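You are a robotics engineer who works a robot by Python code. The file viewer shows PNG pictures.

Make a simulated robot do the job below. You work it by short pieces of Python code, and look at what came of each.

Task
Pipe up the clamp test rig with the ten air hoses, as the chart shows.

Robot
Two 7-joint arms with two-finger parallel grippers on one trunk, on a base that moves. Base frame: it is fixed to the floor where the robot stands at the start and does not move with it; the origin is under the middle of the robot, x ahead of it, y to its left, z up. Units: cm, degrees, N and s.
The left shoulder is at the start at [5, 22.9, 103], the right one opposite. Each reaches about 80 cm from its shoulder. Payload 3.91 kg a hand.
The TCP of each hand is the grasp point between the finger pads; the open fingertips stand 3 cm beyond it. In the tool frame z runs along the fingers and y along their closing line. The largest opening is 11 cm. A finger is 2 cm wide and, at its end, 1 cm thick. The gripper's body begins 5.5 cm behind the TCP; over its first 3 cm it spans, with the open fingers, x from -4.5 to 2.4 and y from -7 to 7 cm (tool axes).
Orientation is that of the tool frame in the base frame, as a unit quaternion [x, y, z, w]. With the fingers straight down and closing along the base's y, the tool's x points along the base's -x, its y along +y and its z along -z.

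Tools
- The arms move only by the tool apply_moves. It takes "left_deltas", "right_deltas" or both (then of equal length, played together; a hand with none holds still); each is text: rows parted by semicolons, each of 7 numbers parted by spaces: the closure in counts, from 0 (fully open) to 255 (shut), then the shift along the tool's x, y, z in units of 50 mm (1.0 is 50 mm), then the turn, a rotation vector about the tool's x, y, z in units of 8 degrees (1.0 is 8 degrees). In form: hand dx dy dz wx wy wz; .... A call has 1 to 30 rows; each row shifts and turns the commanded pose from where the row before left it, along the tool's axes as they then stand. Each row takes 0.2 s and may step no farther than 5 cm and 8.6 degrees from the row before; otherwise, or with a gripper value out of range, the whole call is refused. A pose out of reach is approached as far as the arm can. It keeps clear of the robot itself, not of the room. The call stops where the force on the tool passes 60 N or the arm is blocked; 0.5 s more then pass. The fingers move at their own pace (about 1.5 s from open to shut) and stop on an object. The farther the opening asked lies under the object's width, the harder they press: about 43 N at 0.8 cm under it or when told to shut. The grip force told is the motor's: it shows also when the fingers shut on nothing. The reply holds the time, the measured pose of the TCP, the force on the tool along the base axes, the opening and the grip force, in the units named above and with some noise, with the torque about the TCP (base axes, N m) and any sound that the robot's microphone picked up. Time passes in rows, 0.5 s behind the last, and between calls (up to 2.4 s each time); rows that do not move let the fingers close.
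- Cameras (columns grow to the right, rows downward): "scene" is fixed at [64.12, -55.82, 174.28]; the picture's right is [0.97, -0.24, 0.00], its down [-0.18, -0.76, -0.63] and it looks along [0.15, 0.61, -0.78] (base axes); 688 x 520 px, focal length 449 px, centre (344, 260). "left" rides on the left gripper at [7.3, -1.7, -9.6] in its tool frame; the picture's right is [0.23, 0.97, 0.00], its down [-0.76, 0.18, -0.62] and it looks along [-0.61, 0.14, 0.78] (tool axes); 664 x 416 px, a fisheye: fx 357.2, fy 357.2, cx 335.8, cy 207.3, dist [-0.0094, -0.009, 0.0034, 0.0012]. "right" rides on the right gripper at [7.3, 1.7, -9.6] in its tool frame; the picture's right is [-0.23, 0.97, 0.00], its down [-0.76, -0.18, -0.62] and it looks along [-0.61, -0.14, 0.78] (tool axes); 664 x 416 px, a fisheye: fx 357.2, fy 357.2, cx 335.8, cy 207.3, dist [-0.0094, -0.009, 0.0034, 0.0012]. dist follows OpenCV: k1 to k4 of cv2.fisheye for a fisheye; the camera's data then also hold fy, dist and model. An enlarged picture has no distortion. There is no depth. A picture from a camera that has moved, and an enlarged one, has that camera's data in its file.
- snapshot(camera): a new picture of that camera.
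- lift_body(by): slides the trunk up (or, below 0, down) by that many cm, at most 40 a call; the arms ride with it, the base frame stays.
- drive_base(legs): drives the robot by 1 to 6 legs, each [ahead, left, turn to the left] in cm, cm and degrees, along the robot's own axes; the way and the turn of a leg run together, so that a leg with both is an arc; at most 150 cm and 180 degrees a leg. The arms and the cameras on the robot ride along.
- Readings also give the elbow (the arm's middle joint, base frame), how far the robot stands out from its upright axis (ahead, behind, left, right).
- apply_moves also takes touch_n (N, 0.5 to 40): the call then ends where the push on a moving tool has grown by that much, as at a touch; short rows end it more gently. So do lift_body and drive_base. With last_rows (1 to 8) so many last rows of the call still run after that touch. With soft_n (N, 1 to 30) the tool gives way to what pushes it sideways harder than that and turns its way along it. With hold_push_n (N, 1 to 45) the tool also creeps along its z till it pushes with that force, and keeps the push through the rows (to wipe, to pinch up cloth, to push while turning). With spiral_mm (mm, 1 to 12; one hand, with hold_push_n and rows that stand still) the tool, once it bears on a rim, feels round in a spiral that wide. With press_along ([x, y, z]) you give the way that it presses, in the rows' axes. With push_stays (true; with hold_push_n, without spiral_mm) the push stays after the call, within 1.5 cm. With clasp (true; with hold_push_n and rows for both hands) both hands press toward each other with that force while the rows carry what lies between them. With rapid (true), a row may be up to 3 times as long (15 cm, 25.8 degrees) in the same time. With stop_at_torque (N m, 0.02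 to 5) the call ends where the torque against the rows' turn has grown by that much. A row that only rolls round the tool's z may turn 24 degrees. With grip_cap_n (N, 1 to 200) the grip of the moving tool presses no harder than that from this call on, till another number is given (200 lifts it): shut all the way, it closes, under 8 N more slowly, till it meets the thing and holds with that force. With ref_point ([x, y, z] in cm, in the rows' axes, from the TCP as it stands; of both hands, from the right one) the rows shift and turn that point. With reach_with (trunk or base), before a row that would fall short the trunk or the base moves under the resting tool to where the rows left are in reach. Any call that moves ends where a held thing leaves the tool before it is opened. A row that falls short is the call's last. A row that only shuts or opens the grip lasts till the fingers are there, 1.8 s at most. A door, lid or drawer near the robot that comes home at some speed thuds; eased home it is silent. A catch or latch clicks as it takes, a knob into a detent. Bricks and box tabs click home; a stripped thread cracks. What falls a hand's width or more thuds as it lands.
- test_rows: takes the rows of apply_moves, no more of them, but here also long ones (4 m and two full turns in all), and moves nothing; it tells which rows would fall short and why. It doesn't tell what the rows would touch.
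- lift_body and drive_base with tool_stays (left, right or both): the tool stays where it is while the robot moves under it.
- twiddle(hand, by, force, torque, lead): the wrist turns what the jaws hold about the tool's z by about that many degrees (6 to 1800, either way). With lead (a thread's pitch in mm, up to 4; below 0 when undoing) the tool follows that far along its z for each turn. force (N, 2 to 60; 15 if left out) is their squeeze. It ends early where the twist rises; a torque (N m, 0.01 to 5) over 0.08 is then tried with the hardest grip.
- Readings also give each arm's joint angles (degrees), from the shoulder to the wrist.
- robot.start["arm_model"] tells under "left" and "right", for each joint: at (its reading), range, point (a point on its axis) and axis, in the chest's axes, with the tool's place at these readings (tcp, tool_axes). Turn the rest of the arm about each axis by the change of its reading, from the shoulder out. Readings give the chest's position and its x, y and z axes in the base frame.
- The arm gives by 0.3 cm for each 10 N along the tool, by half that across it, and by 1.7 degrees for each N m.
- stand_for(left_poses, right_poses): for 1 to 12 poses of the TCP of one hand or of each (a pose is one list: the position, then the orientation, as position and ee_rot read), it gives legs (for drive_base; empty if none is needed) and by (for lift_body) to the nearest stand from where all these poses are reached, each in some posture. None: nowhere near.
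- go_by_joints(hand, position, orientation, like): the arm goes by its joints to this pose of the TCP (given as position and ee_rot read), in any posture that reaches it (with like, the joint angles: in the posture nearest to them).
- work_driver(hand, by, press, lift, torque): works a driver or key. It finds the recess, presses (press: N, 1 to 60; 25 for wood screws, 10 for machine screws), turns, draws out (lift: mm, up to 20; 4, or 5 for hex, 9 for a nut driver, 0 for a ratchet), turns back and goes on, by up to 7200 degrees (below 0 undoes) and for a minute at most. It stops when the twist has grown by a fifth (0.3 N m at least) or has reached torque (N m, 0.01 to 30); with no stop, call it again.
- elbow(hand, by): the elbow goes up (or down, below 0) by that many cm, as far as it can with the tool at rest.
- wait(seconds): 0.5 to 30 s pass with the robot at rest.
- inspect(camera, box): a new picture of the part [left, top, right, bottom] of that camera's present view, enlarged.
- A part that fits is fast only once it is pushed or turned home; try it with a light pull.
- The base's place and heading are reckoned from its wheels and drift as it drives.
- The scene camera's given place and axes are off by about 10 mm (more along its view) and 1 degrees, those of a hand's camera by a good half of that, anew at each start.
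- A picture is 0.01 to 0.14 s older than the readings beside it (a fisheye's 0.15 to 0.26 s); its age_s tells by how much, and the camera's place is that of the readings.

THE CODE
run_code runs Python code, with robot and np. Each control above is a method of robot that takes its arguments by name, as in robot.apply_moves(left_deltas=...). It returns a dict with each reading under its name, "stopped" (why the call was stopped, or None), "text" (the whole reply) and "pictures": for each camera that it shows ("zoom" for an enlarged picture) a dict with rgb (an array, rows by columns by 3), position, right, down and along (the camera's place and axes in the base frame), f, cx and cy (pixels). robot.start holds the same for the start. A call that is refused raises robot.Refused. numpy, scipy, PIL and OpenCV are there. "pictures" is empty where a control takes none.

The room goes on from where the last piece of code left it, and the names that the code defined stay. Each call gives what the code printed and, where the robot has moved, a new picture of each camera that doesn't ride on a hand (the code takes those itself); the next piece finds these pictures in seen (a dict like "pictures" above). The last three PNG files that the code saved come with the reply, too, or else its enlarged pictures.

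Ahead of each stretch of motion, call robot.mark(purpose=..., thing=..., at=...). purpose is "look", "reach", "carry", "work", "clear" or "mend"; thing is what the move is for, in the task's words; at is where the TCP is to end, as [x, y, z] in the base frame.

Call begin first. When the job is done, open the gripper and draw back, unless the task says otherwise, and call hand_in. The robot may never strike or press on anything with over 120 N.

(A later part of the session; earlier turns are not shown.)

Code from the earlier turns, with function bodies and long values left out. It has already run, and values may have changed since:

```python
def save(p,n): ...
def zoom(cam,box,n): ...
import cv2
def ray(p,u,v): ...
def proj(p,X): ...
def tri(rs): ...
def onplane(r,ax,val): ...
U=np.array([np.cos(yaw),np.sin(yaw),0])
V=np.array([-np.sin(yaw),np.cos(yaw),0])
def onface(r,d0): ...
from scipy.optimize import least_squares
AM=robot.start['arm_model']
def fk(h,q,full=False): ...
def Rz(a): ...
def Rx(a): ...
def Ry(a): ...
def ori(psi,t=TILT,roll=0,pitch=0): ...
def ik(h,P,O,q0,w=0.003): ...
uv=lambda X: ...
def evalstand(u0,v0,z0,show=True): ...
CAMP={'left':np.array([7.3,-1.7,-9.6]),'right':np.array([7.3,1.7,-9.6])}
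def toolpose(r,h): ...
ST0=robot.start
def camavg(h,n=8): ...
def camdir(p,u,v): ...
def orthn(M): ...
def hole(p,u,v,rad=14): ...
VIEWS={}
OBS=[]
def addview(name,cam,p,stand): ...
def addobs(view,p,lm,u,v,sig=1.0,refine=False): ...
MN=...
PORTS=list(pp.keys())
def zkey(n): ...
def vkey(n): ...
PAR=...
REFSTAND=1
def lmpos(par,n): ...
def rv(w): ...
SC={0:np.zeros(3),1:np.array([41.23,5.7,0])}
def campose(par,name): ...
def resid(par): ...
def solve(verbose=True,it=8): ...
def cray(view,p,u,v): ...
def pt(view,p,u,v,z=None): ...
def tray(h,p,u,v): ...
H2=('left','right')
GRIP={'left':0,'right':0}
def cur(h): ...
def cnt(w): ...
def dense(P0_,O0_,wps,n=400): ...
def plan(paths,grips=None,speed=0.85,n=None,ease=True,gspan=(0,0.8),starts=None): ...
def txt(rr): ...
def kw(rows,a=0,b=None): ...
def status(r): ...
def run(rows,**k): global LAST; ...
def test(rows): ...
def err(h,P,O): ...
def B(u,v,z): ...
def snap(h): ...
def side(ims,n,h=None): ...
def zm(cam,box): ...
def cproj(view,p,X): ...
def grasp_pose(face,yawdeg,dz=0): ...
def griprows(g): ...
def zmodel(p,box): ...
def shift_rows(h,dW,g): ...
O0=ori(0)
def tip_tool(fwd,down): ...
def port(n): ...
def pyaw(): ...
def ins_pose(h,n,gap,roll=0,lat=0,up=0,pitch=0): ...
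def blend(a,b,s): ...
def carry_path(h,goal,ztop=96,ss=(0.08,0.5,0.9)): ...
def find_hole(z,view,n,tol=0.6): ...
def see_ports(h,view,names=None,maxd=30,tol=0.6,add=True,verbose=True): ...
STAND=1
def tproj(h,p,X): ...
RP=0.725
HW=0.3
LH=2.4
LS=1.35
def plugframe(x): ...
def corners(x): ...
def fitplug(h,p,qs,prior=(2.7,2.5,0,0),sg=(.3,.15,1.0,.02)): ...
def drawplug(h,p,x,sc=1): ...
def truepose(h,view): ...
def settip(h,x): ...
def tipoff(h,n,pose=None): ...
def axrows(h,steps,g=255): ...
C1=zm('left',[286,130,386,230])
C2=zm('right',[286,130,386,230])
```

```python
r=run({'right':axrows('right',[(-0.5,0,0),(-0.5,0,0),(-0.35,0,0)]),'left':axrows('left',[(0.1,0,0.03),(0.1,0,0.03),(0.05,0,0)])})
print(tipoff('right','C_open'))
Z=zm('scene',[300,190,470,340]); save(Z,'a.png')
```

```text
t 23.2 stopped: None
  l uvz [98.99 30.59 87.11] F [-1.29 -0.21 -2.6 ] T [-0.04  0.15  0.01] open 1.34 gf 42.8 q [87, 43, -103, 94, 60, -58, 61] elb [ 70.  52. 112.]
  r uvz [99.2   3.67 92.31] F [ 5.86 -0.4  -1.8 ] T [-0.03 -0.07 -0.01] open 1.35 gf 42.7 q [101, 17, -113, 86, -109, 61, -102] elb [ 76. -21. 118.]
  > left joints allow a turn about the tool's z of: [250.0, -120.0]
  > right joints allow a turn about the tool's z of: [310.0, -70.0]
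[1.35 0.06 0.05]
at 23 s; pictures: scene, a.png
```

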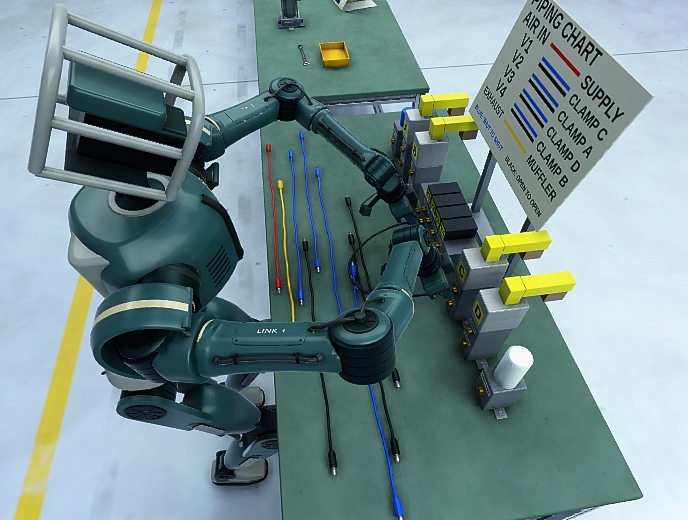

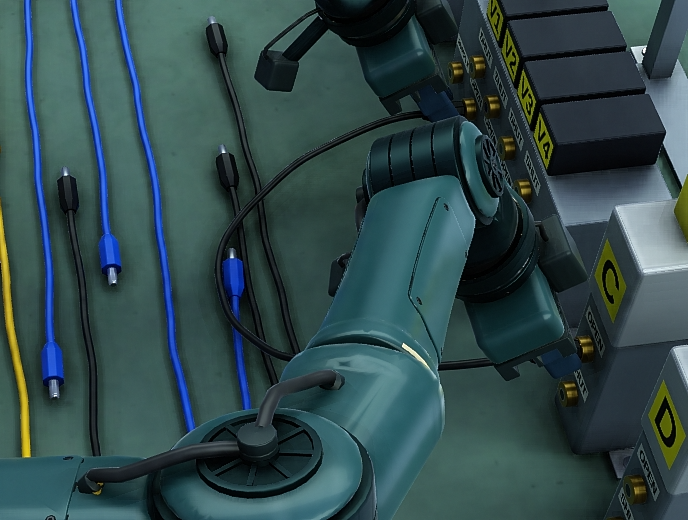

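```python
loop=[(410,117),(360,130),(310,155),(270,187),(240,218),(222,250),(218,280),(226,310),(245,335),(270,350),(290,357),(445,364),(485,364)]
for q in loop: print(q,[pt('S',Z,*q,z=z)[:2].round(1) for z in (80.3,82,84,87,89.7)])
Z2_=zm('scene',[330,225,390,300]); save(Z2_,'a.png')
a=zm('left',[0,-200,664,416]) if False else zm('left',[130,0,530,100]); b=zm('right',[130,0,530,100]); side([a,b],'b.png')
```

```text
(410, 117) [array([99. , 33.9]), array([98.4, 32.4]), array([97.8, 30.6]), array([96.8, 27.9]), array([95.9, 25.4])]
(360, 130) [array([94.6, 33.1]), array([94.1, 31.6]), array([93.6, 29.8]), array([92.7, 27.1]), array([91.9, 24.7])]
(310, 155) [array([90.1, 31. ]), array([89.7, 29.5]), array([89.2, 27.8]), array([88.5, 25.2]), array([87.9, 22.8])]
(270, 187) [array([86.3, 28.2]), array([86. , 26.7]), array([85.6, 25. ]), array([85. , 22.5]), array([84.5, 20.2])]
(240, 218) [array([83.4, 25.4]), array([83.2, 24. ]), array([82.8, 22.4]), array([82.3, 19.9]), array([81.9, 17.7])]
(222, 250) [array([81.6, 22.5]), array([81.3, 21.2]), array([81. , 19.6]), array([80.6, 17.2]), array([80.2, 15.1])]
(218, 280) [array([80.8, 19.7]), array([80.6, 18.4]), array([80.3, 16.9]), array([79.9, 14.7]), array([79.5, 12.6])]
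(226, 310) [array([81. , 16.9]), array([80.7, 15.6]), array([80.4, 14.2]), array([80., 12.]), array([79.7, 10.1])]
(245, 335) [array([82. , 14.4]), array([81.7, 13.2]), array([81.4, 11.9]), array([81. ,  9.8]), array([80.6,  7.9])]
(270, 350) [array([83.5, 12.9]), array([83.2, 11.7]), array([82.9, 10.3]), array([82.4,  8.3]), array([82. ,  6.5])]
(290, 357) [array([84.8, 12. ]), array([84.5, 10.9]), array([84.2,  9.6]), array([83.6,  7.5]), array([83.2,  5.7])]
(445, 364) [array([95.8,  9.8]), array([95.2,  8.7]), array([94.7,  7.4]), array([93.8,  5.5]), array([93. ,  3.7])]
(485, 364) [array([98.6,  9.4]), array([98. ,  8.3]), array([97.4,  7. ]), array([96.4,  5.1]), array([95.5,  3.3])]
at 23 s; pictures: a.png, b.png
```

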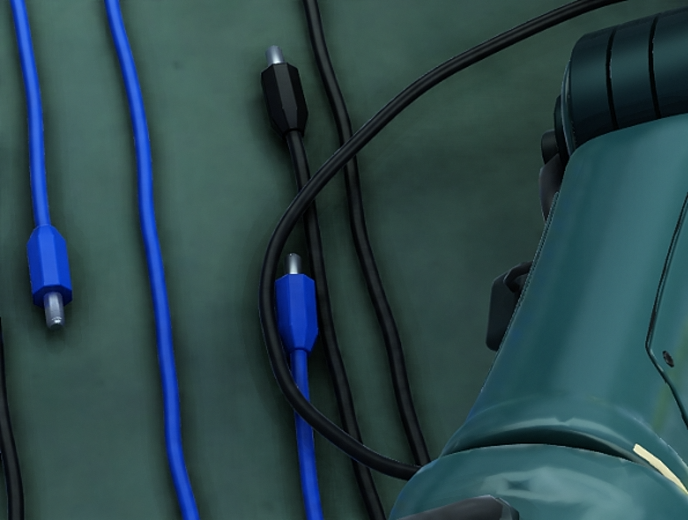

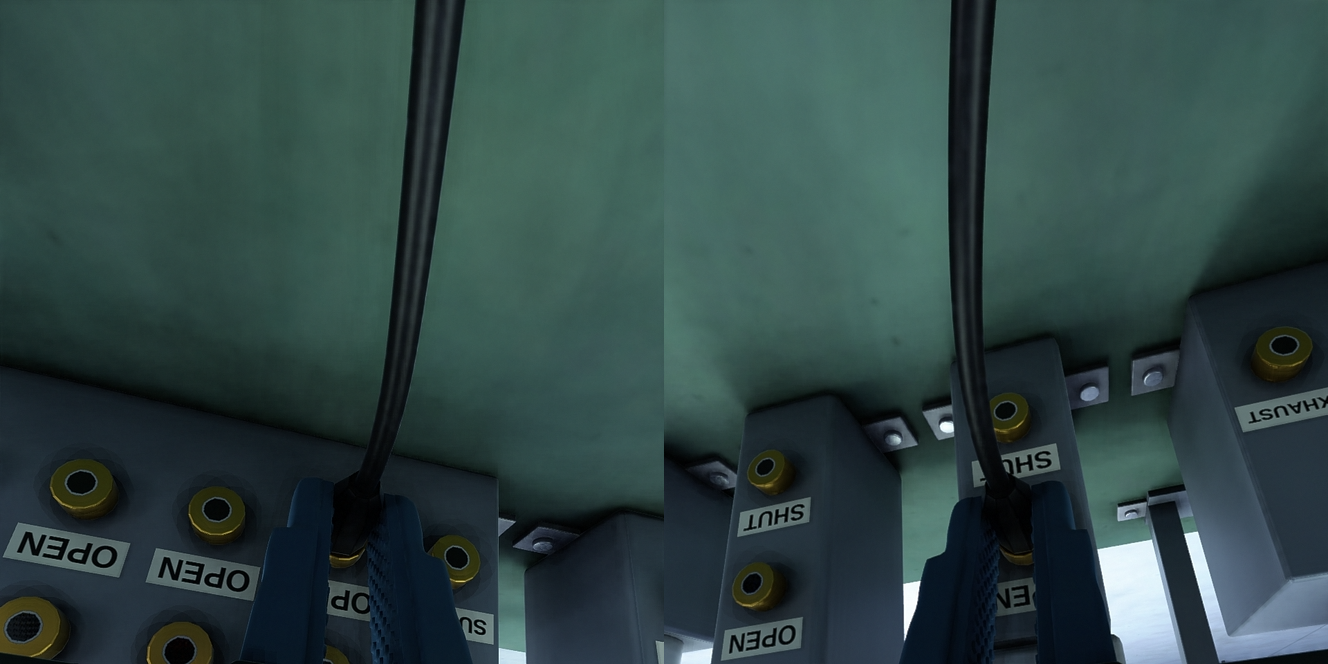

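```python
p=ST0['pictures']['right']
for q in [(245,68),(178,85),(112,210),(585,47),(633,53)]: print(q,[pt('R0',p,*q,z=z) for z in (0,77.5)])
Z=zm('scene',[180,370,330,520]); save(Z,'a.png')
for k,(u0,v0) in enumerate([(41,-6),(41,-9)]):
    C=np.array([u0,v0,113]); print('stand',u0,v0)
    for h,G,psi,roll in [('left',(80,7.5,80.7),90,0),('right',(74,-47,90),-100,0),('left',(100.3,30.9,89.1),0,0),('right',(100.3,4.2,84.4),0,33),('right',(86.5,-10.5,80.7),-90,0),('left',(84.8,44.7,80.7),90,0),('right',(100.3,-6.3,89.7),0,0),('right',(76.9,3.4,80.7),-90,0),('left',(77.4,58.6,80.7),90,0)]:
        O=ori(psi,roll=roll); P=np.array(G)-O@np.array([0,0,2.6])-C; q,e,m=ik(h,P,O,np.array(AM[h]['at'])); print(h,G,q.round(0),round(e,2),round(m))
```

```text
(245, 68) [array([ 63.27, -37.57,   0.  ]), array([ 43.49, -12.63,  77.5 ])]
(178, 85) [array([ 63.65, -63.96,  -0.  ]), array([ 43.61, -21.21,  77.5 ])]
(112, 210) [array([ 114.45, -126.28,    0.  ]), array([ 60.13, -41.47,  77.5 ])]
(585, 47) [array([63.69, 85.98, -0.  ]), array([43.63, 27.54, 77.5 ])]
(633, 53) [array([ 63.99, 113.04,   0.  ]), array([43.72, 36.34, 77.5 ])]
stand 41 -6
left (80, 7.5, 80.7) [  72.   20.  -95.  101.   68. -112.  172.] 0.02 0
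right (74, -47, 90) [ 105.   74. -115.  126. -108.  105.  -29.] 0.0 10
left (100.3, 30.9, 89.1) [ 71.  61. -73.  90.  66. -64.  31.] 0.0 51
right (100.3, 4.2, 84.4) [  78.   10.  -97.   75. -124.   40.  -90.] 0.0 33
right (86.5, -10.5, 80.7) [  89.   -3. -115.   72.  -91.   95.  -15.] 0.0 20
left (84.8, 44.7, 80.7) [ 71.  69. -90.  94.  55. -87. 122.] 0.0 28
right (100.3, -6.3, 89.7) [  93.   11. -102.   80. -115.   70. -103.] 0.0 34
right (76.9, 3.4, 80.7) [  75.  -23. -101.   61. -102.  109.   -4.] 0.04 0
left (77.4, 58.6, 80.7) [ 46.  86. -68.  90.  56. -73. 105.] 0.0 42
stand 41 -9
left (80, 7.5, 80.7) [  78.   25. -101.  105.   71. -107.  172.] 0.02 0
right (74, -47, 90) [ 108.   68. -119.  128. -104.  104.  -22.] 0.0 11
left (100.3, 30.9, 89.1) [ 70.  63. -71.  87.  68. -63.  26.] 0.0 52
right (100.3, 4.2, 84.4) [  78.    4.  -98.   70. -124.   40.  -90.] 0.0 27
right (86.5, -10.5, 80.7) [  87.   -8. -113.   65.  -92.   97.  -16.] 0.01 15
left (84.8, 44.7, 80.7) [ 69.  70. -87.  91.  55. -85. 117.] 0.0 30
right (100.3, -6.3, 89.7) [  92.    6. -102.   76. -114.   70. -103.] 0.0 29
right (76.9, 3.4, 80.7) [  67.  -23.  -90.   61. -116.  113.   -7.] 1.99 0
left (77.4, 58.6, 80.7) [ 45.  85. -67.  84.  57. -70.  99.] 0.0 45
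at 23 s; pictures: a.png
```

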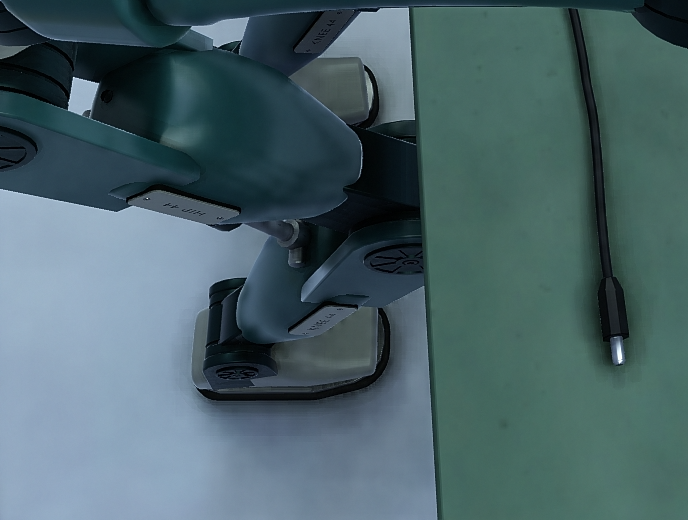

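```python
def best(h,G,psi,C,roll=0):
    O=ori(psi,roll=roll); P=np.array(G)-O@np.array([0,0,2.6])-np.array(C); return ik(h,P,O,np.array(AM[h]['at']))
for u0 in (36,41,44):
  for z0 in (105,113,121):
    for v0 in (-6,-10):
        q,e,m=best('left',(80.5,7.5,80.7),84,(u0,v0,z0)); q2,e2,m2=best('right',(86.5,-10.5,80.7),-90,(u0,v0,z0))
        print(u0,v0,z0,q.round(0),round(e,2),round(m),'|',q2.round(0),round(e2,2),round(m2))
```

```text
36 -6 105 [ 106.   13. -120.   96.   94.  -92.  162.] 0.01 10 | [  98.   -5. -115.   62.  -84.   98.  -26.] 0.01 17
36 -10 105 [ 105.   21. -119.  101.   90.  -93.  160.] 0.01 12 | [  95.  -13. -112.   52.  -86.  101.  -28.] 0.01 10
36 -6 113 [  89.   15. -113.   92.   79.  -95.  163.] 0.01 9 | [  85.   -6. -112.   56.  -95.   96.  -26.] 0.0 17
36 -10 113 [  88.   22. -112.   96.   75.  -96.  161.] 0.01 11 | [  82.  -14. -108.   45.  -99.   99.  -29.] 0.01 9
36 -6 121 [  70.   15. -103.   83.   61.  -98.  158.] 0.01 14 | [  72.  -10. -107.   43. -109.   93.  -31.] 0.01 13
36 -10 121 [  69.   22. -102.   87.   58.  -98.  156.] 0.01 16 | [  68.  -21. -102.   27. -115.   94.  -37.] 0.03 2
41 -6 105 [ 110.   13. -122.  107.   97.  -89.  170.] 0.01 2 | [ 102.   -3. -117.   77.  -79.   96.  -16.] 0.0 19
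41 -10 105 [ 108.   22. -121.  112.   92.  -92.  169.] 0.01 3 | [  99.   -9. -115.   69.  -80.   99.  -17.] 0.01 14
41 -6 113 [  88.   17. -113.  103.   78.  -97.  172.] 0.01 0 | [  89.   -3. -115.   72.  -91.   95.  -15.] 0.0 20
41 -10 113 [  87.   25. -113.  107.   74.  -98.  169.] 0.01 3 | [  86.  -10. -113.   63.  -92.   97.  -17.] 0.01 13
41 -6 121 [  68.   18. -103.   94.   59. -102.  167.] 0.01 5 | [  75.   -5. -112.   62. -104.   93.  -18.] 0.0 18
41 -10 121 [  67.   25. -102.   98.   56. -102.  164.] 0.01 8 | [  72.  -12. -109.   52. -107.   96.  -21.] 0.01 11
44 -6 105 [  84.   23.  -94.  113.   80. -115.  172.] 0.9 0 | [ 104.   -2. -117.   84.  -78.   95.  -10.] 0.0 20
44 -10 105 [  85.   30.  -96.  118.   79. -114.  172.] 0.05 0 | [ 101.   -8. -115.   76.  -77.   97.  -11.] 0.01 15
44 -6 113 [  71.   22.  -95.  108.   65. -114.  172.] 0.02 0 | [  90.   -2. -116.   80.  -90.   94.   -9.] 0.0 21
44 -10 113 [  78.   28. -103.  113.   68. -107.  172.] 0.02 0 | [  88.   -8. -114.   71.  -90.   97.  -10.] 0.01 15
44 -6 121 [  66.   19. -103.  100.   58. -104.  171.] 0.01 1 | [  76.   -3. -114.   70. -102.   93.  -11.] 0.0 20
44 -10 121 [  64.   27. -101.  104.   55. -104.  168.] 0.01 4 | [  73.  -10. -111.   61. -104.   96.  -13.] 0.01 13
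at 23 s; pictures: none, as the robot has not moved
```

```python
def release(w=2.4,hs=H2):
    return run(griprows({h:cnt(w) for h in hs}))
def away_path(h,goal,ztop=97,s=0.55):
    a=cur(h); w1=(a[0]-5.5*a[1][:,2]+np.array([0,0,0.8]),a[1]); P,O=blend(w1,goal,s); P=P.copy(); P[2]=max(ztop,P[2]); return [w1,(P,O),goal]
def off(g,d): return g[0]+d,g[1]
dB=B(-4,-16,0)
gl=off(grasp_pose((80.5,10.4),84,7),-dB); gr=off(grasp_pose((81.2,-37.0),-89,4.5),-dB)
rows=plan({'left':away_path('left',gl),'right':away_path('right',gr,98)},{'left':cnt(2.4),'right':cnt(2.6)})
GRIP_=dict(GRIP); t=test(rows)
if 'every row' in t['text']:
    robot.mark(purpose='clear',thing='black air hose',at=list(gr[0]))
    release()
    rows=plan({'left':away_path('left',gl),'right':away_path('right',gr,98)},{'left':cnt(2.4),'right':cnt(2.6)})
    r=run(rows); err('left',*gl); err('right',*gr)
    if not r['stopped']:
        robot.mark(purpose='reach',thing='blue air hose',at=list(gr[0]+dB))
        r=robot.drive_base(legs=[[-4,-16,0]]); LAST=r; status(r); print(r['robot x, y, heading'])
    PL=snap('left'); PR=snap('right'); side([PL,PR],'a.png')
```

```text
22 rows: every row is in reach
t 24.7 stopped: None
  l uvz [99.1  30.4  87.27] F [-0.52  0.16  0.  ] T [-0.01 -0.01  0.01] open 2.45 gf 0.1 q [87, 43, -103, 94, 60, -58, 62] elb [ 69.  52. 111.]
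  r uvz [99.21  3.69 92.3 ] F [0.58 0.25 0.2 ] T [-0.03 -0.02  0.  ] open 2.46 gf 0.0 q [101, 17, -113, 86, -109, 61, -102] elb [ 75. -21. 118.]
  > left joints allow a turn about the tool's z of: [250.0, -120.0]
  > right joints allow a turn about the tool's z of: [310.0, -70.0]
t 29.5 stopped: None
  l uvz [84.07 23.69 90.11] F [-0.5  -0.04 -0.1 ] T [ 0.    0.   -0.01] open 2.45 gf 0.1 q [96, 22, -108, 101, 83, -102, 162] elb [ 75.  42. 115.]
  r uvz [ 84.96 -18.45  87.85] F [-1.12  0.2   0.3 ] T [-0.02 -0.04  0.03] open 2.54 gf 0.0 q [103, 39, -122, 105, -100, 91, -26] elb [ 71. -32. 117.]
  > left joints allow a turn about the tool's z of: [330.0, -10.0]
  > right joints allow a turn about the tool's z of: [200.0, -140.0]
  err left [-0.14 -0.03 -0.11] [0.3  0.04 0.07]
  err right [-0.2  -0.15  0.13] [-0.01  0.21  0.32]
t 31.6 stopped: None
  l uvz [80.19  7.99 90.3 ] F [-0.18 -0.22 -0.1 ] T [-0.01  0.01  0.  ] open 2.45 gf 0.1 q [96, 22, -108, 101, 83, -102, 162] elb [ 71.  26. 115.]
  r uvz [ 81.06 -34.1   87.91] F [-0.58 -0.25 -0.1 ] T [-0.01 -0.03 -0.01] open 2.54 gf 0.1 q [103, 39, -122, 105, -100, 91, -26] elb [ 67. -48. 117.]
[36.07, -9.57, -4.9]
at 32 s; pictures: scene, a.png
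```

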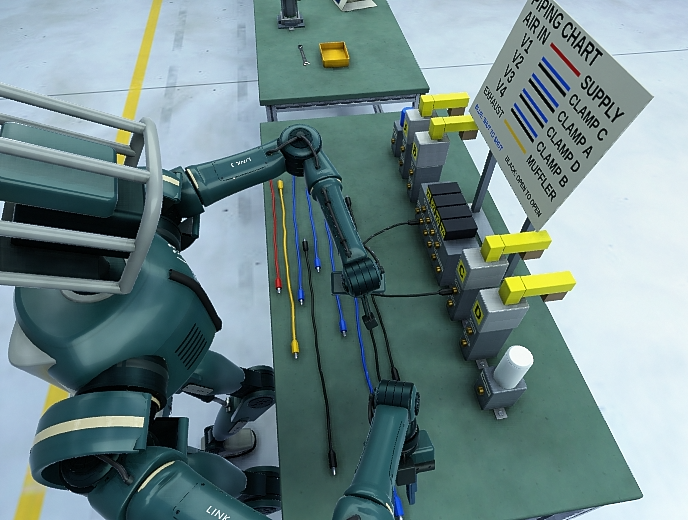

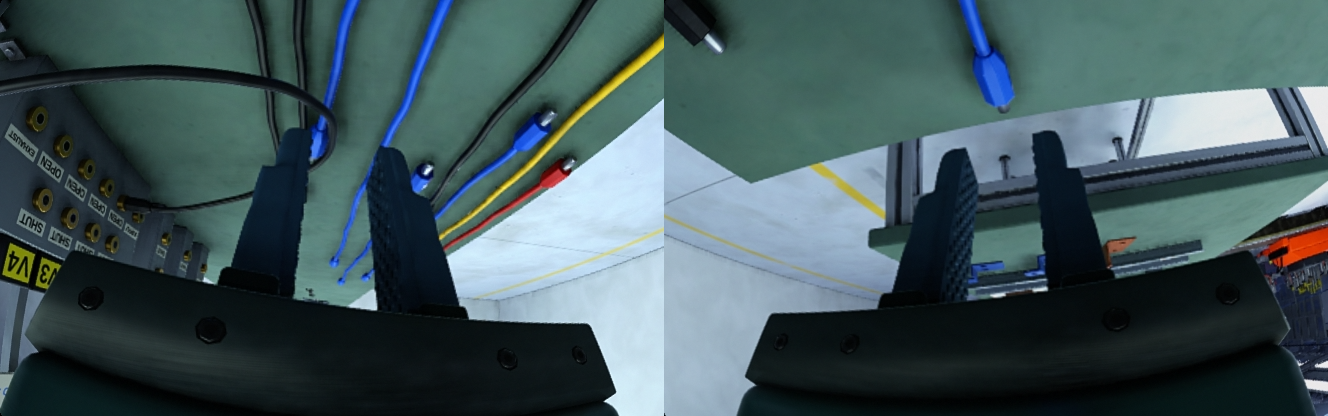

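```python
def newstand():
    global STAND
    prev=PAR.get('s_%d'%STAND,np.zeros(3)).copy(); STAND=max(SC)+1; x=LAST['robot x, y, heading']; SC[STAND]=np.array([x[0],x[1],0.]); PAR['s_%d'%STAND]=prev
def cur(h):
    P,O=toolpose(LAST,h)
    if STAND!=REFSTAND:
        s=PAR['s_%d'%STAND]; c=SC[STAND]; P=Rz(s[2])@(P-c)+c+[s[0],s[1],0]; O=Rz(s[2])@O
    return P,O
newstand()
def see_ports(h,view,names=None,maxd=32,tol=0.6,add=True,verbose=True,mincos=0.45):
    p=snap(h); addview(view,h,p,STAND); got=[]; pats=[]
    pos,M=campose(PAR,view)
    for n in names or PORTS:
        X=port(n); d=np.linalg.norm(X-pos)
        if n in USED or d>maxd or (X-pos)@M[:,2]<0.3*d or ((X-pos)@U)/d<mincos: continue
        c=cproj(view,p,X); hw=max(20,357*1.6/d)
        if not(12<c[0]<652 and 12<c[1]<320): continue
        z=zm(h,[max(c[0]-hw,0),max(c[1]-hw,0),min(c[0]+hw,664),min(c[1]+hw,416)])
        q,info,im=find_hole(z,view,n,tol)
        if q is not None and 0.40<info[1]<0.465:
            if verbose: print(view,n,info)
            got.append(n); pats.append(im)
            if add: OBS.append((view,n,camdir(z,q[0]+.5,q[1]+.5),max(0.0008,0.015/d)*(1 if info[0]>38 else 2)))
    return p,got,pats
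USED={'V1_open','C_open'}
p,g,pa=see_ports('left','L7',tol=0.9,maxd=40)
f=solve(False); print(PAR['s_2'])
OCT=np.radians(np.arange(22.5,360,45)); RC=RP/np.cos(np.pi/8)
def plugpts():
    ring=lambda x,r:np.c_[np.full(8,x),r*np.sin(OCT),r*np.cos(OCT)]
    return np.r_[ring(0,RC),ring(-LH,RC),ring(-3.3,0.47)], np.r_[ring(0,.34),ring(LS-0.1,.34),ring(LS,.24)]
BODY,STEM=plugpts()
def projmany(pos,M,p,X):
    c=(X-pos)@M; return np.c_[p['cx']+p['f']*c[:,0]/c[:,2],p['cy']+p['f']*c[:,1]/c[:,2]]-0.5
def fingermask(h,p,w):
    m=np.zeros(p['rgb'].shape[:2],np.uint8)
    for sg in (-1,1):
        X=np.array([(x,sg*(w/2+y),z) for x in(-1.05,1.05) for y in(0,1.15) for z in(3.05,-3)]); q=np.array([tproj(h,p,x) for x in X])
        cv2.fillConvexPoly(m,cv2.convexHull(q.astype(np.int32)),1)
    return m
from scipy.optimize import minimize
NV=[100]
def fit_table_plug(h,guess,col,search=1.2,dyaw=10):
    NV[0]+=1; view='T%d'%NV[0]; p=snap(h); addview(view,h,p,STAND); pos,M=campose(PAR,view); zp=PAR['zp'][0]
    a=Rz(guess[2]-4.9)@np.array([1,0,0]); c=cproj(view,p,B(guess[0],guess[1],zp)-1.2*a); hw=75
    z=zm(h,[max(c[0]-hw,0),max(c[1]-hw,0),min(c[0]+hw,664),min(c[1]+hw,416)]); del VIEWS[view]
    im=cv2.GaussianBlur(np.asarray(z['rgb']).astype(np.float32),(0,0),1.0); R_,G_,B_=im[...,0],im[...,1],im[...,2]; Sm=R_+G_+B_+6
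    if col=='k': s=np.clip((0.375-(G_+2)/Sm)/0.025,-1,1); s=np.minimum(s,np.clip((0.16-(B_-R_)/Sm)/0.04,-1,1))
    elif col=='b': s=np.clip(((B_-G_)/Sm-0.08)/0.08,-1,1)
    elif col=='r': s=np.clip(((R_-G_)/Sm-0.08)/0.1,-1,1)
    else: s=np.clip(((R_-B_)/Sm-0.1)/0.1,-1,1)
    s[fingermask(h,z,LAST[h+'_opening'])>0]=0
    def sil(x,pts): return cv2.convexHull(projmany(pos,M,z,B(x[0],x[1],zp)+pts@Rz(x[2]-4.9).T).astype(np.float32))
    def score(x):
        m=np.zeros(s.shape,np.uint8); cv2.fillConvexPoly(m,np.round(sil(x,BODY)*16).astype(np.int32),255,cv2.LINE_AA,4); return -float((s*m).sum())/255
    g=np.array(guess,float); cands=[g+[du,dv,dy] for du in np.arange(-search,search+.01,.3) for dv in np.arange(-search,search+.01,.3) for dy in (-dyaw,0,dyaw)]
    x=min(cands,key=score)
    for _ in range(2): x=minimize(score,x,method='Nelder-Mead',options=dict(initial_simplex=np.r_[[x],x+np.diag([.15,.2,4])],xatol=.005,fatol=.5)).x
    o=np.asarray(z['rgb']).astype(np.uint8).copy()
    for pts in (BODY,STEM): cv2.polylines(o,[np.round(sil(x,pts)*16).astype(np.int32)],True,(255,0,255),1,cv2.LINE_AA,4)
    print(h,'plug',x,'fill',round(-score(x)/cv2.contourArea(sil(x,BODY)),2))
    return x,o
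xr,o=fit_table_plug('right',(81.2,-37.0,-89),'b')
side([o,zm('left',[250,40,420,200])],'a.png')
```

```text
L7 V1_shut (48, np.float64(0.427), array([ 0.37, -0.24]))
L7 V2_shut (48, np.float64(0.427), array([ 0.35, -0.23]))
L7 V3_shut (48, np.float64(0.426), array([ 0.32, -0.22]))
L7 V4_shut (48, np.float64(0.425), array([ 0.3 , -0.21]))
L7 V2_open (48, np.float64(0.428), array([ 0.35, -0.25]))
L7 V3_open (48, np.float64(0.427), array([ 0.32, -0.24]))
L7 V4_open (48, np.float64(0.425), array([ 0.3 , -0.23]))
L7 exh (48, np.float64(0.424), array([ 0.28, -0.22]))
[ 0.05 -0.17 -0.05]
right plug [ 81.13 -36.8  -88.92] fill 0.99
at 32 s; pictures: a.png
```

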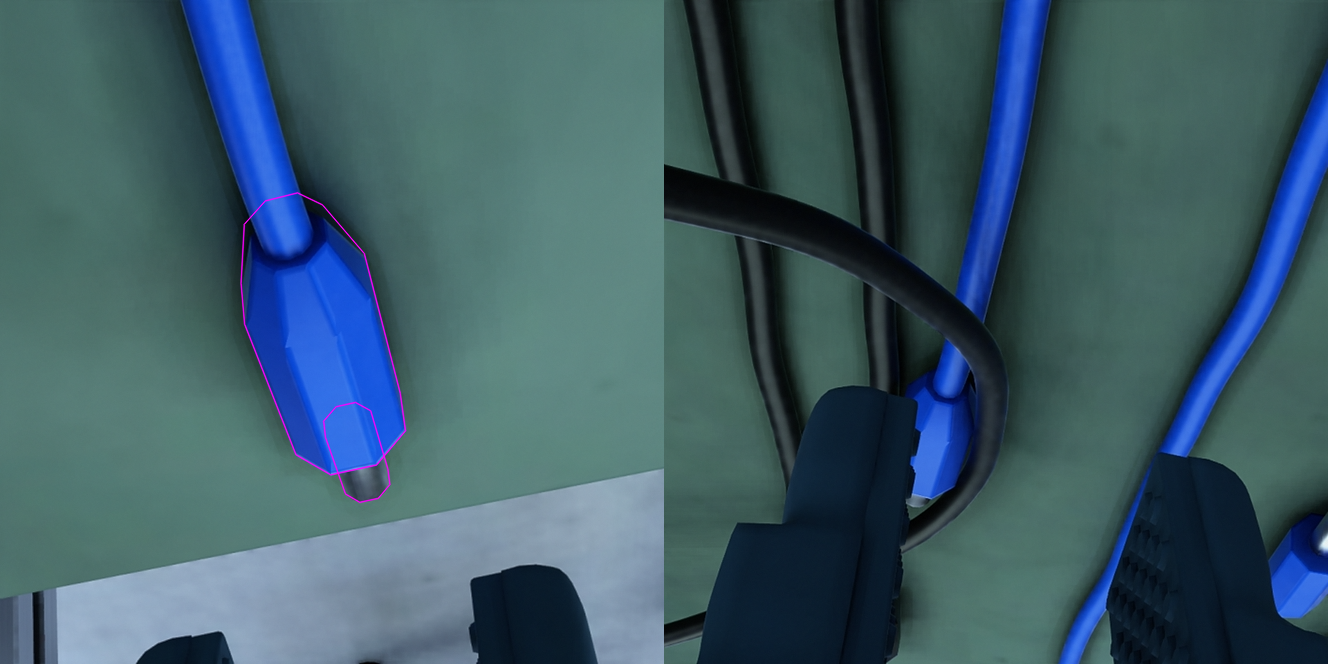

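```python
BODY[16:,0]=-3.15
ZTAB=79.97
def descend(goals,n=4):
    r=run(plan({h:[g] for h,g in goals.items()},n=n),touch_n=7)
    for h,g in goals.items(): err(h,*g)
    return r
gr=grasp_pose(xr[:2],xr[2])
robot.mark(purpose='reach',thing='blue air hose',at=list(gr[0]))
r=descend({'right':gr})
if not r['stopped']:
    r=run(griprows({'right':255}))
    C2=zm('right',[256,90,416,250])
    P,O=cur('right'); g2=(P+B(-6.5,-11.2,3.5),Rz(-6)@O)
    rows=plan({'right':[(P+B(-1.2,-2.5,2),Rz(-1.5)@O),g2]},n=9); t=test(rows)
    if 'every row' in t['text']:
        robot.mark(purpose='carry',thing='blue air hose',at=list(g2[0]))
        r=run(rows)
    PL=snap('left'); PR=snap('right'); side([PL,PR],'a.png'); side([C2,zm('right',[256,90,416,250])],'b.png')
```

```text
t 33.8 stopped: None
  l uvz [80.22  7.86 90.19] F [0.2  0.02 0.1 ] T [0.02 0.   0.04] open 2.45 gf 0.0 q [96, 22, -108, 101, 83, -102, 162] elb [ 71.  26. 115.]
  r uvz [ 81.01 -33.99  83.2 ] F [ 0.56 -0.65  0.1 ] T [-0.02  0.02 -0.02] open 2.54 gf 0.1 q [97, 37, -124, 102, -104, 87, -24] elb [ 67. -47. 115.]
  > right joints allow a turn about the tool's z of: [200.0, -150.0]
  err right [-0.03 -0.1   0.01] [-0.03  0.23  0.27]
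t 34.6 stopped: None
  l uvz [80.22  7.86 90.2 ] F [ 0.5   0.04 -0.8 ] T [-0.03 -0.02 -0.02] open 2.45 gf 0.1 q [96, 22, -108, 101, 83, -102, 162] elb [ 71.  26. 115.]
  r uvz [ 81.01 -33.98  83.22] F [ 0.28  0.22 -0.5 ] T [-0.08 -0.01  0.  ] open 1.37 gf 42.3 q [97, 36, -124, 102, -104, 87, -24] elb [ 68. -46. 115.]
  > right joints allow a turn about the tool's z of: [200.0, -150.0]
9 rows: every row is in reach
t 36.8 stopped: None
  l uvz [80.22  7.87 90.2 ] F [-0.36 -0.53  0.3 ] T [ 0.03  0.   -0.02] open 2.45 gf 0.1 q [96, 22, -108, 101, 83, -102, 162] elb [ 71.  26. 115.]
  r uvz [ 74.47 -45.17  86.69] F [-0.36  0.67 -0.9 ] T [-0.02  0.01  0.  ] open 1.37 gf 43.4 q [104, 62, -127, 117, -110, 92, -29] elb [ 57. -57. 116.]
  > right joints allow a turn about the tool's z of: [200.0, -140.0]
at 37 s; pictures: scene, a.png, b.png
```

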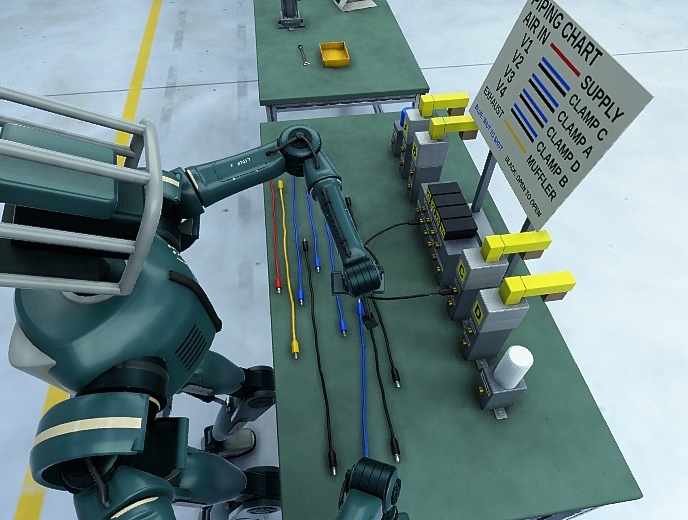

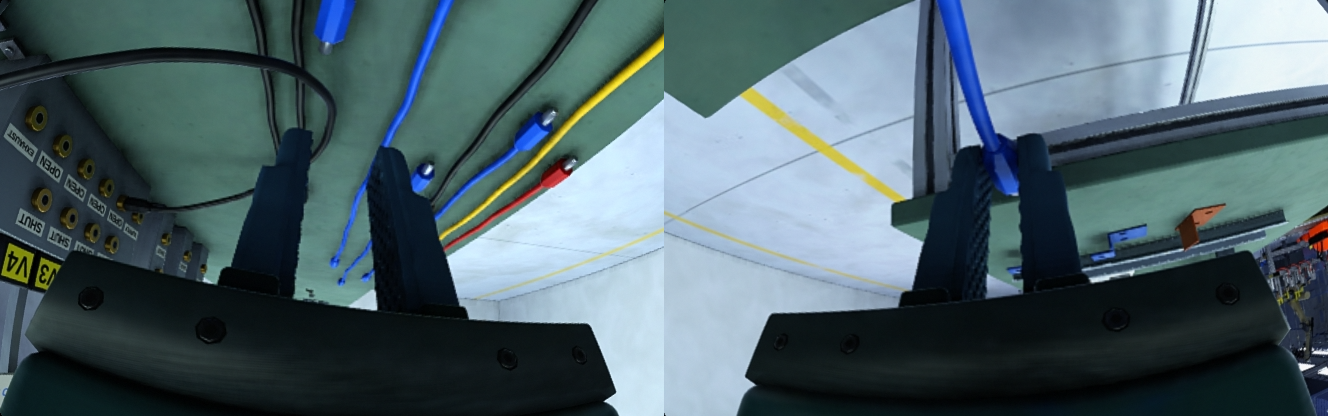

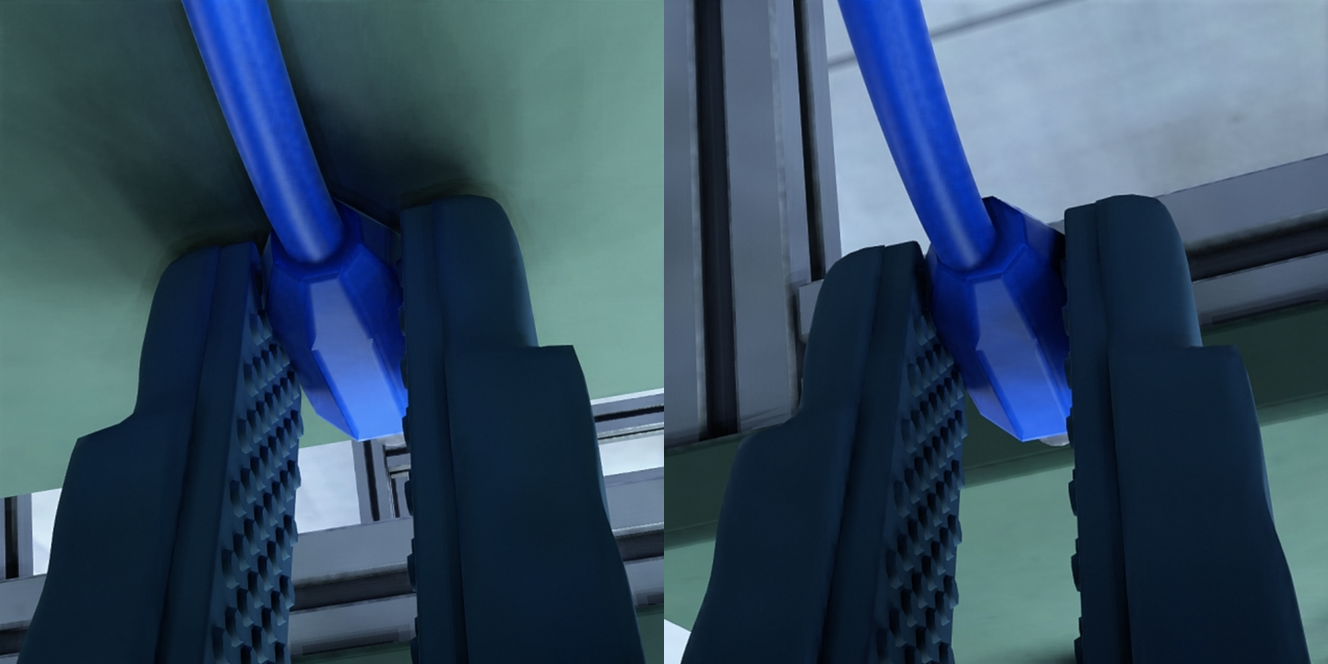

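```python
addview('tmp','left',PL,STAND)
g=pt('tmp',PL,331,38,z=81.4); print(g)
print('k2',[pt('tmp',PL,*q,z=80.3) for q in [(299,2),(298,25),(299,48),(301,100)]])
print('b3',[pt('tmp',PL,*q,z=80.3) for q in [(445,3),(430,45),(410,100)]])
for q in [(200,55),(250,59),(290,69),(320,88),(331,115)]: print('loop',[pt('tmp',PL,*q,z=z)[:2] for z in (80.5,82,84,86)])
del VIEWS['tmp']
xl,o=fit_table_plug('left',(g[0],g[1],84),'b')
side([o],'a.png')
```

```text
[81.75  8.59 81.4 ]
k2 [array([83.52,  7.41, 80.3 ]), array([83.55,  8.93, 80.3 ]), array([83.48, 10.6 , 80.3 ]), array([83.33, 15.27, 80.3 ])]
b3 [array([76.84,  5.99, 80.3 ]), array([76.76,  8.82, 80.3 ]), array([76.62, 13.55, 80.3 ])]
loop [array([89.4 , 11.58]), array([88.5 , 10.01]), array([87.3 ,  7.91]), array([86.1 ,  5.82])]
loop [array([86.29, 11.67]), array([85.72, 10.09]), array([84.97,  7.98]), array([84.21,  5.87])]
loop [array([83.96, 12.2 ]), array([83.64, 10.56]), array([83.22,  8.38]), array([82.79,  6.2 ])]
loop [array([82.15, 13.58]), array([82.02, 11.79]), array([81.85,  9.42]), array([81.69,  7.04])]
loop [array([81.28, 16.2 ]), array([81.25, 14.14]), array([81.2 , 11.39]), array([81.16,  8.63])]
left plug [81.92  8.83 82.62] fill 1.01
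at 37 s; pictures: a.png
```

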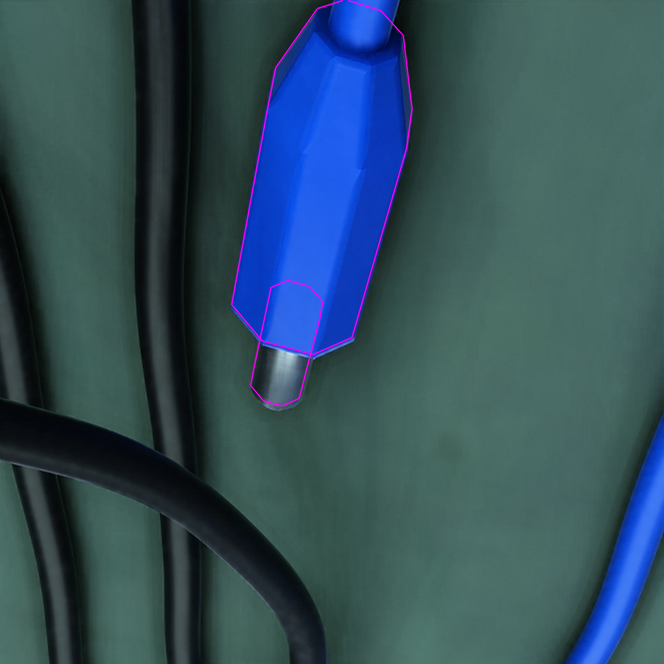

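```python
n_=Rz(xl[2])@np.array([0,1,0.])
fc=np.array(xl[:2])+0.5*n_[:2]
gl=grasp_pose(fc,xl[2],0.6)
P,O=cur('left'); w1=(gl[0]+[0,0,3.5],gl[1])
rows=plan({'left':[w1,gl]},{'left':cnt(3.0)},n=5,gspan=(0,0.4)); t=test(rows)
if 'every row' in t['text']:
    robot.mark(purpose='reach',thing='blue air hose',at=list(gl[0]))
    r=run(rows,touch_n=7); err('left',*gl)
    a=zm('left',[256,90,416,250])
    if not r['stopped']:
        r=run({'left':[[cnt(1.75),0,0,0,0,0,0],shift_rows('left',[0,0,-0.6],cnt(1.75)),[255,0,0,0,0,0,0]]})
    C1=zm('left',[256,90,416,250]); side([a,C1],'a.png')
```

```text
5 rows: every row is in reach
t 39.9 stopped: None
  l uvz [81.1   6.55 83.87] F [ 0.62 -0.25 -0.1 ] T [ 0.   -0.02 -0.03] open 3.05 gf 0.0 q [88, 18, -111, 95, 77, -98, 162] elb [ 72.  24. 111.]
  r uvz [ 74.48 -45.16  86.68] F [-0.09 -0.11  0.5 ] T [-0.03 -0.03  0.  ] open 1.37 gf 42.7 q [104, 62, -127, 117, -110, 92, -29] elb [ 57. -56. 115.]
  > left joints allow a turn about the tool's z of: [330.0, -10.0]
  err left [0.1  0.13 0.08] [ 0.32 -0.23 -0.09]
t 41.1 stopped: None
  l uvz [81.01  6.41 83.37] F [-1.11  0.11  3.  ] T [ 0.05 -0.01 -0.03] open 1.37 gf 42.4 q [89, 17, -112, 94, 77, -96, 162] elb [ 72.  24. 111.]
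  r uvz [ 74.48 -45.16  86.69] F [0.49 0.14 0.2 ] T [-0.03 -0.01 -0.03] open 1.37 gf 42.7 q [105, 62, -127, 117, -110, 92, -29] elb [ 57. -56. 115.]
  > left joints allow a turn about the tool's z of: [330.0, -10.0]
at 41 s; pictures: scene, a.png
```

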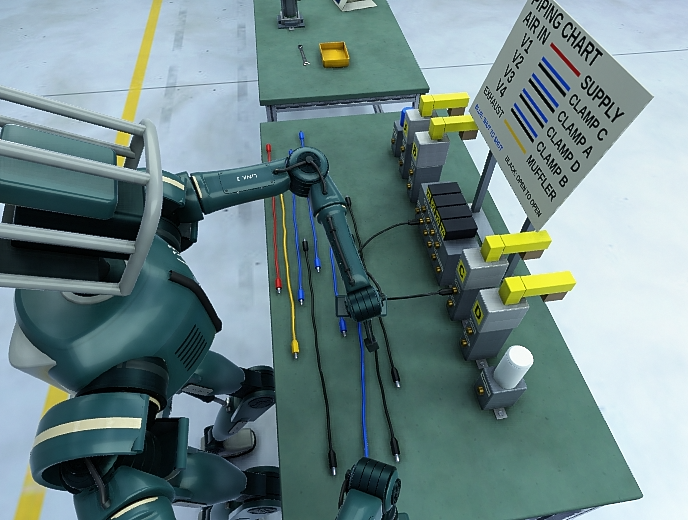

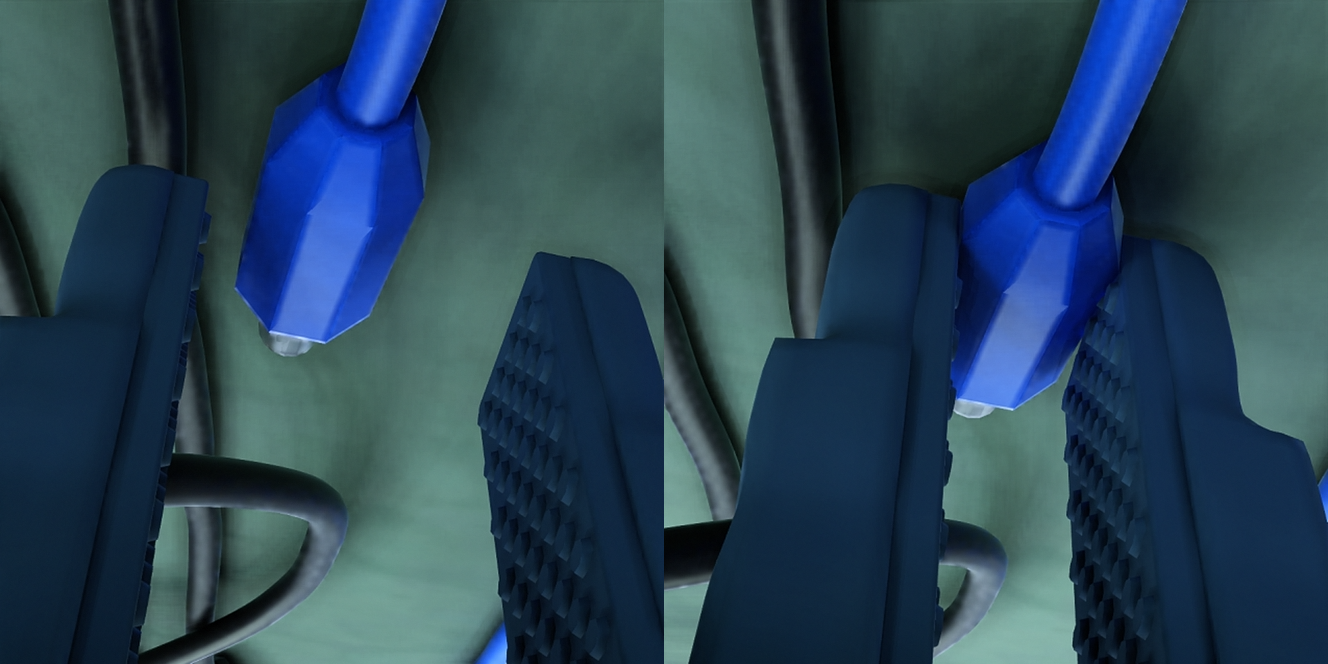

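```python
from scipy.ndimage import map_coordinates
def fit_inhand(h,z,down0,fwd0=2.7):
    im=np.log(cv2.GaussianBlur(np.asarray(z['rgb']).astype(np.float32),(0,0),1.3)+12)
    gx=np.stack([cv2.Sobel(im[...,c],cv2.CV_32F,1,0) for c in range(3)]); gy=np.stack([cv2.Sobel(im[...,c],cv2.CV_32F,0,1) for c in range(3)])
    sg=1 if h=='left' else -1; e=PAR['e_'+h]; M=MN[h]@rv(e[3:]); pos=CAMP[h]+MN[h]@e[:3]
    E=[((0,-0.22*sg,RP),(0,HW*sg,RP),2.0),((0,HW*sg,RP),(0,RP*sg,HW),1.5),((-.1,HW*sg,RP),(-2.3,HW*sg,RP),1.0),((-.4,-HW*sg,RP),(-2.3,-HW*sg,RP),1.0),((0,RP*sg,HW),(-0.6,RP*sg,HW),0.5)]
    tt=np.linspace(0.05,0.95,20)[:,None]
    def sc(x):
        c,Rm=plugframe((x[0],x[1],0,0)); tot=0
        for a,b,w in E:
            q=projmany(pos,M,z,c+(np.array(a)+tt*(np.array(b)-np.array(a)))@Rm.T); d=q[-1]-q[0]; n=np.array([-d[1],d[0]])/np.linalg.norm(d)
            g=np.array([map_coordinates(gx[k],q.T[::-1],order=1)*n[0]+map_coordinates(gy[k],q.T[::-1],order=1)*n[1] for k in range(3)])
            tot+=w*np.sqrt(np.linalg.norm(g.mean(1)))
        return -tot+0.08*((x[1]-down0)/0.12)**2+0.03*((x[0]-fwd0)/0.25)**2
    x=min([(f,d) for f in np.arange(fwd0-.7,fwd0+.7,.05) for d in np.arange(down0-.3,down0+.31,.04)],key=sc)
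    x=minimize(sc,x,method='Nelder-Mead',options=dict(initial_simplex=np.r_[[x],np.array(x)+np.diag([.03,.02])],xatol=.002)).x
    x=np.r_[x,0,0]; settip(h,x); print(h,'in hand',x,'prior down',round(down0,2)); return x,drawplug(h,z,x)[150:480,190:490]
C2=zm('right',[256,90,416,250])
xl_,a=fit_inhand('left',C1,83.35-80.68); xr_,b=fit_inhand('right',C2,83.21-80.68)
side([cv2.resize(a,None,fx=2,fy=2),cv2.resize(b,None,fx=2,fy=2)],'a.png')
gl=ins_pose('left','V1_shut',1.2); gr=ins_pose('right','C_shut',1.2,roll=33,lat=-0.6)
def carry_path(h,goal,ztop=98,ss=(0.05,0.5,0.9),side_=0):
    a=cur(h); w=[]
    for i,(s,z) in enumerate(zip(ss,(a[0][2]+7,ztop,None))):
        P,O=blend(a,goal,s); P=P.copy(); P[2]=z if z else goal[0][2]+min(5,0.6*(ztop-goal[0][2]))
        if i==2: P=P+V*side_
        w.append((P,O))
    return w+[goal]
pl_=carry_path('left',gl,100); pr_=carry_path('right',gr,98)
for w in pl_+pr_: print(uv(w[0]))
rows=plan({'left':pl_,'right':pr_},speed=0.8); t=test(rows)
```

```text
left in hand [2.79 2.81 0.   0.  ] prior down 2.67
right in hand [2.97 2.42 0.   0.  ] prior down 2.53
[81.87  7.42 90.37]
[ 88.9   18.29 100.  ]
[95.15 27.96 96.77]
[96.71 30.37 91.93]
[ 75.61 -43.    93.69]
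[ 85.44 -21.83  98.  ]
[94.19 -3.01 91.46]
[96.37  1.7  86.46]
22 rows: every row is in reach
at 41 s; pictures: scene, a.png
```

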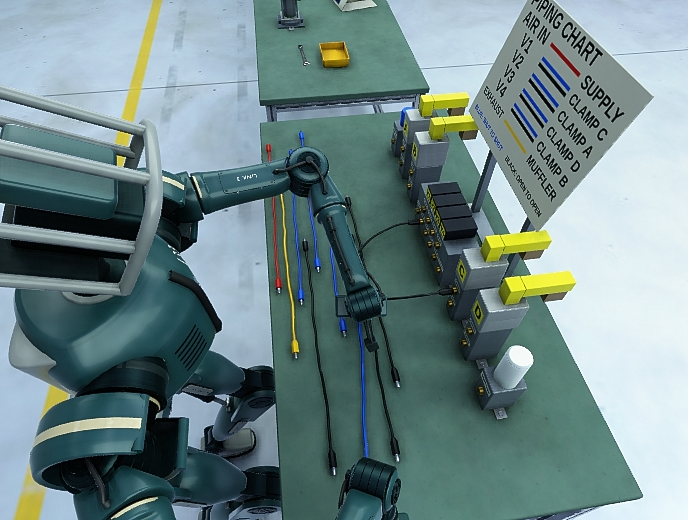

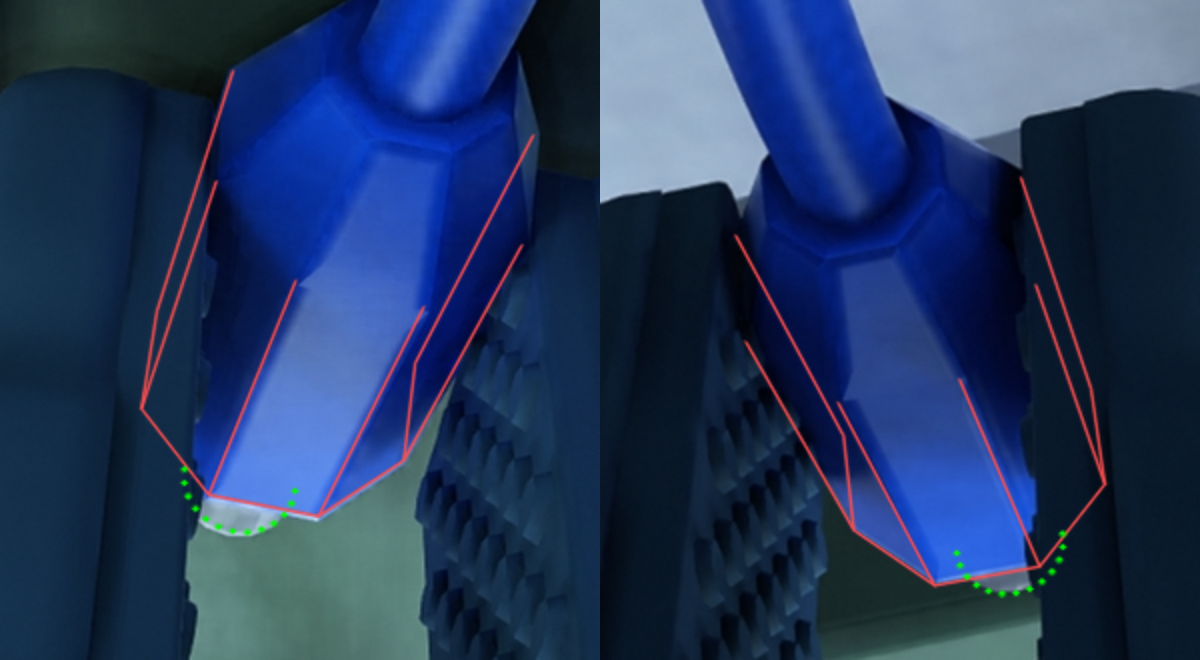

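```python
settip('left',(2.72,2.77,0,0)); settip('right',(3.08,2.47,0,0))
def ports_fix(view,h):
    # pose of this view alone, from its port sightings and the readings' prior
    ob=[o for o in OBS if o[0]==view]; L=[port(o[1]) for o in ob]; PAR['n_'+view]=np.zeros(6)
    def f(n):
        PAR['n_'+view]=n; pos,M=campose(PAR,view); out=[]
        for o,X in zip(ob,L):
            c=M.T@(X-pos); out+=list((c[:2]/c[2]-o[2][:2]/o[2][2])/o[3])
        return np.r_[out,n/np.array([.15,.15,.15,.15,.15,.15])]
    s=least_squares(f,np.zeros(6),loss='soft_l1',f_scale=2,x_scale=0.1); PAR['n_'+view]=s.x; return s
TP={}
def measure(goals,full=True):
    vs={}
    for h in goals:
        NV[0]+=1; vs[h]=h[0].upper()+str(NV[0]); p,g,pa=see_ports(h,vs[h],verbose=False,tol=0.7); print(h,'sees',g)
    if full: solve(False,it=5)
    for h,n in goals.items():
        s=ports_fix(vs[h],h); TP[h]=truepose(h,vs[h])
        print(h,n,'tip off',tipoff(h,n,TP[h]),'reading',tipoff(h,n),'axis',(Rz(pyaw()).T@TP[h][1]@O0.T@np.array([1,0,0.])*57.3)[1:],'res',np.abs(s.fun[:-6]).max().round(1) if len(s.fun)>6 else None)
    return vs
def pics(n1='a.png',n2='b.png',box=(256,90,416,250)):
    side([snap('left'),snap('right')],n1); z=[zm(h,box) for h in H2]; side(z,n2); return z
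gl=ins_pose('left','V1_shut',1.2); gr=ins_pose('right','C_shut',1.2,roll=33,lat=-0.3)
rows=plan({'left':carry_path('left',gl,100),'right':carry_path('right',gr,98)},speed=0.8)
robot.mark(purpose='carry',thing='blue air hose',at=list(gl[0]))
r=run(rows); err('left',*gl); err('right',*gr)
measure({'left':'V1_shut','right':'C_shut'}); print(PAR['s_2'])
z=pics()
```

```text
t 46.0 stopped: None
  l uvz [96.7  30.51 91.62] F [ 0.12 -0.19 -0.6 ] T [-0.01 -0.    0.02] open 1.37 gf 43.4 q [96, 58, -108, 84, 79, -52, 32] elb [ 60.  41. 114.]
  r uvz [96.34  2.19 86.46] F [-0.4  -0.03 -1.  ] T [0.02 0.04 0.04] open 1.37 gf 42.9 q [86, 7, -109, 71, -116, 32, -88] elb [ 72. -32. 110.]
  > left joints allow a turn about the tool's z of: [200.0, -140.0]
  > right joints allow a turn about the tool's z of: [310.0, -120.0]
  err left [ 0.01 -0.08 -0.27] [-0.01  0.31  0.32]
  err right [ 0.15  0.   -0.03] [ 0.17 -0.08 -0.07]
left sees ['A_open', 'B_open', 'B_shut', 'supply', 'V2_shut', 'V3_shut', 'V4_shut', 'V2_open', 'V3_open', 'V4_open', 'exh']
right sees ['V2_shut', 'V3_shut', 'V4_shut', 'V3_open', 'V4_open', 'exh']
left V1_shut tip off [-1.15  0.21 -0.4 ] reading [-1.2   0.17 -0.32] axis [ 0.39 -0.39] res 0.4
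right C_shut tip off [-0.97 -0.2  -0.16] reading [-1.   -0.1  -0.07] axis [-0.12 -0.  ] res 0.3
[ 0.08  0.   -0.01]
at 46 s; pictures: scene, a.png, b.png
```

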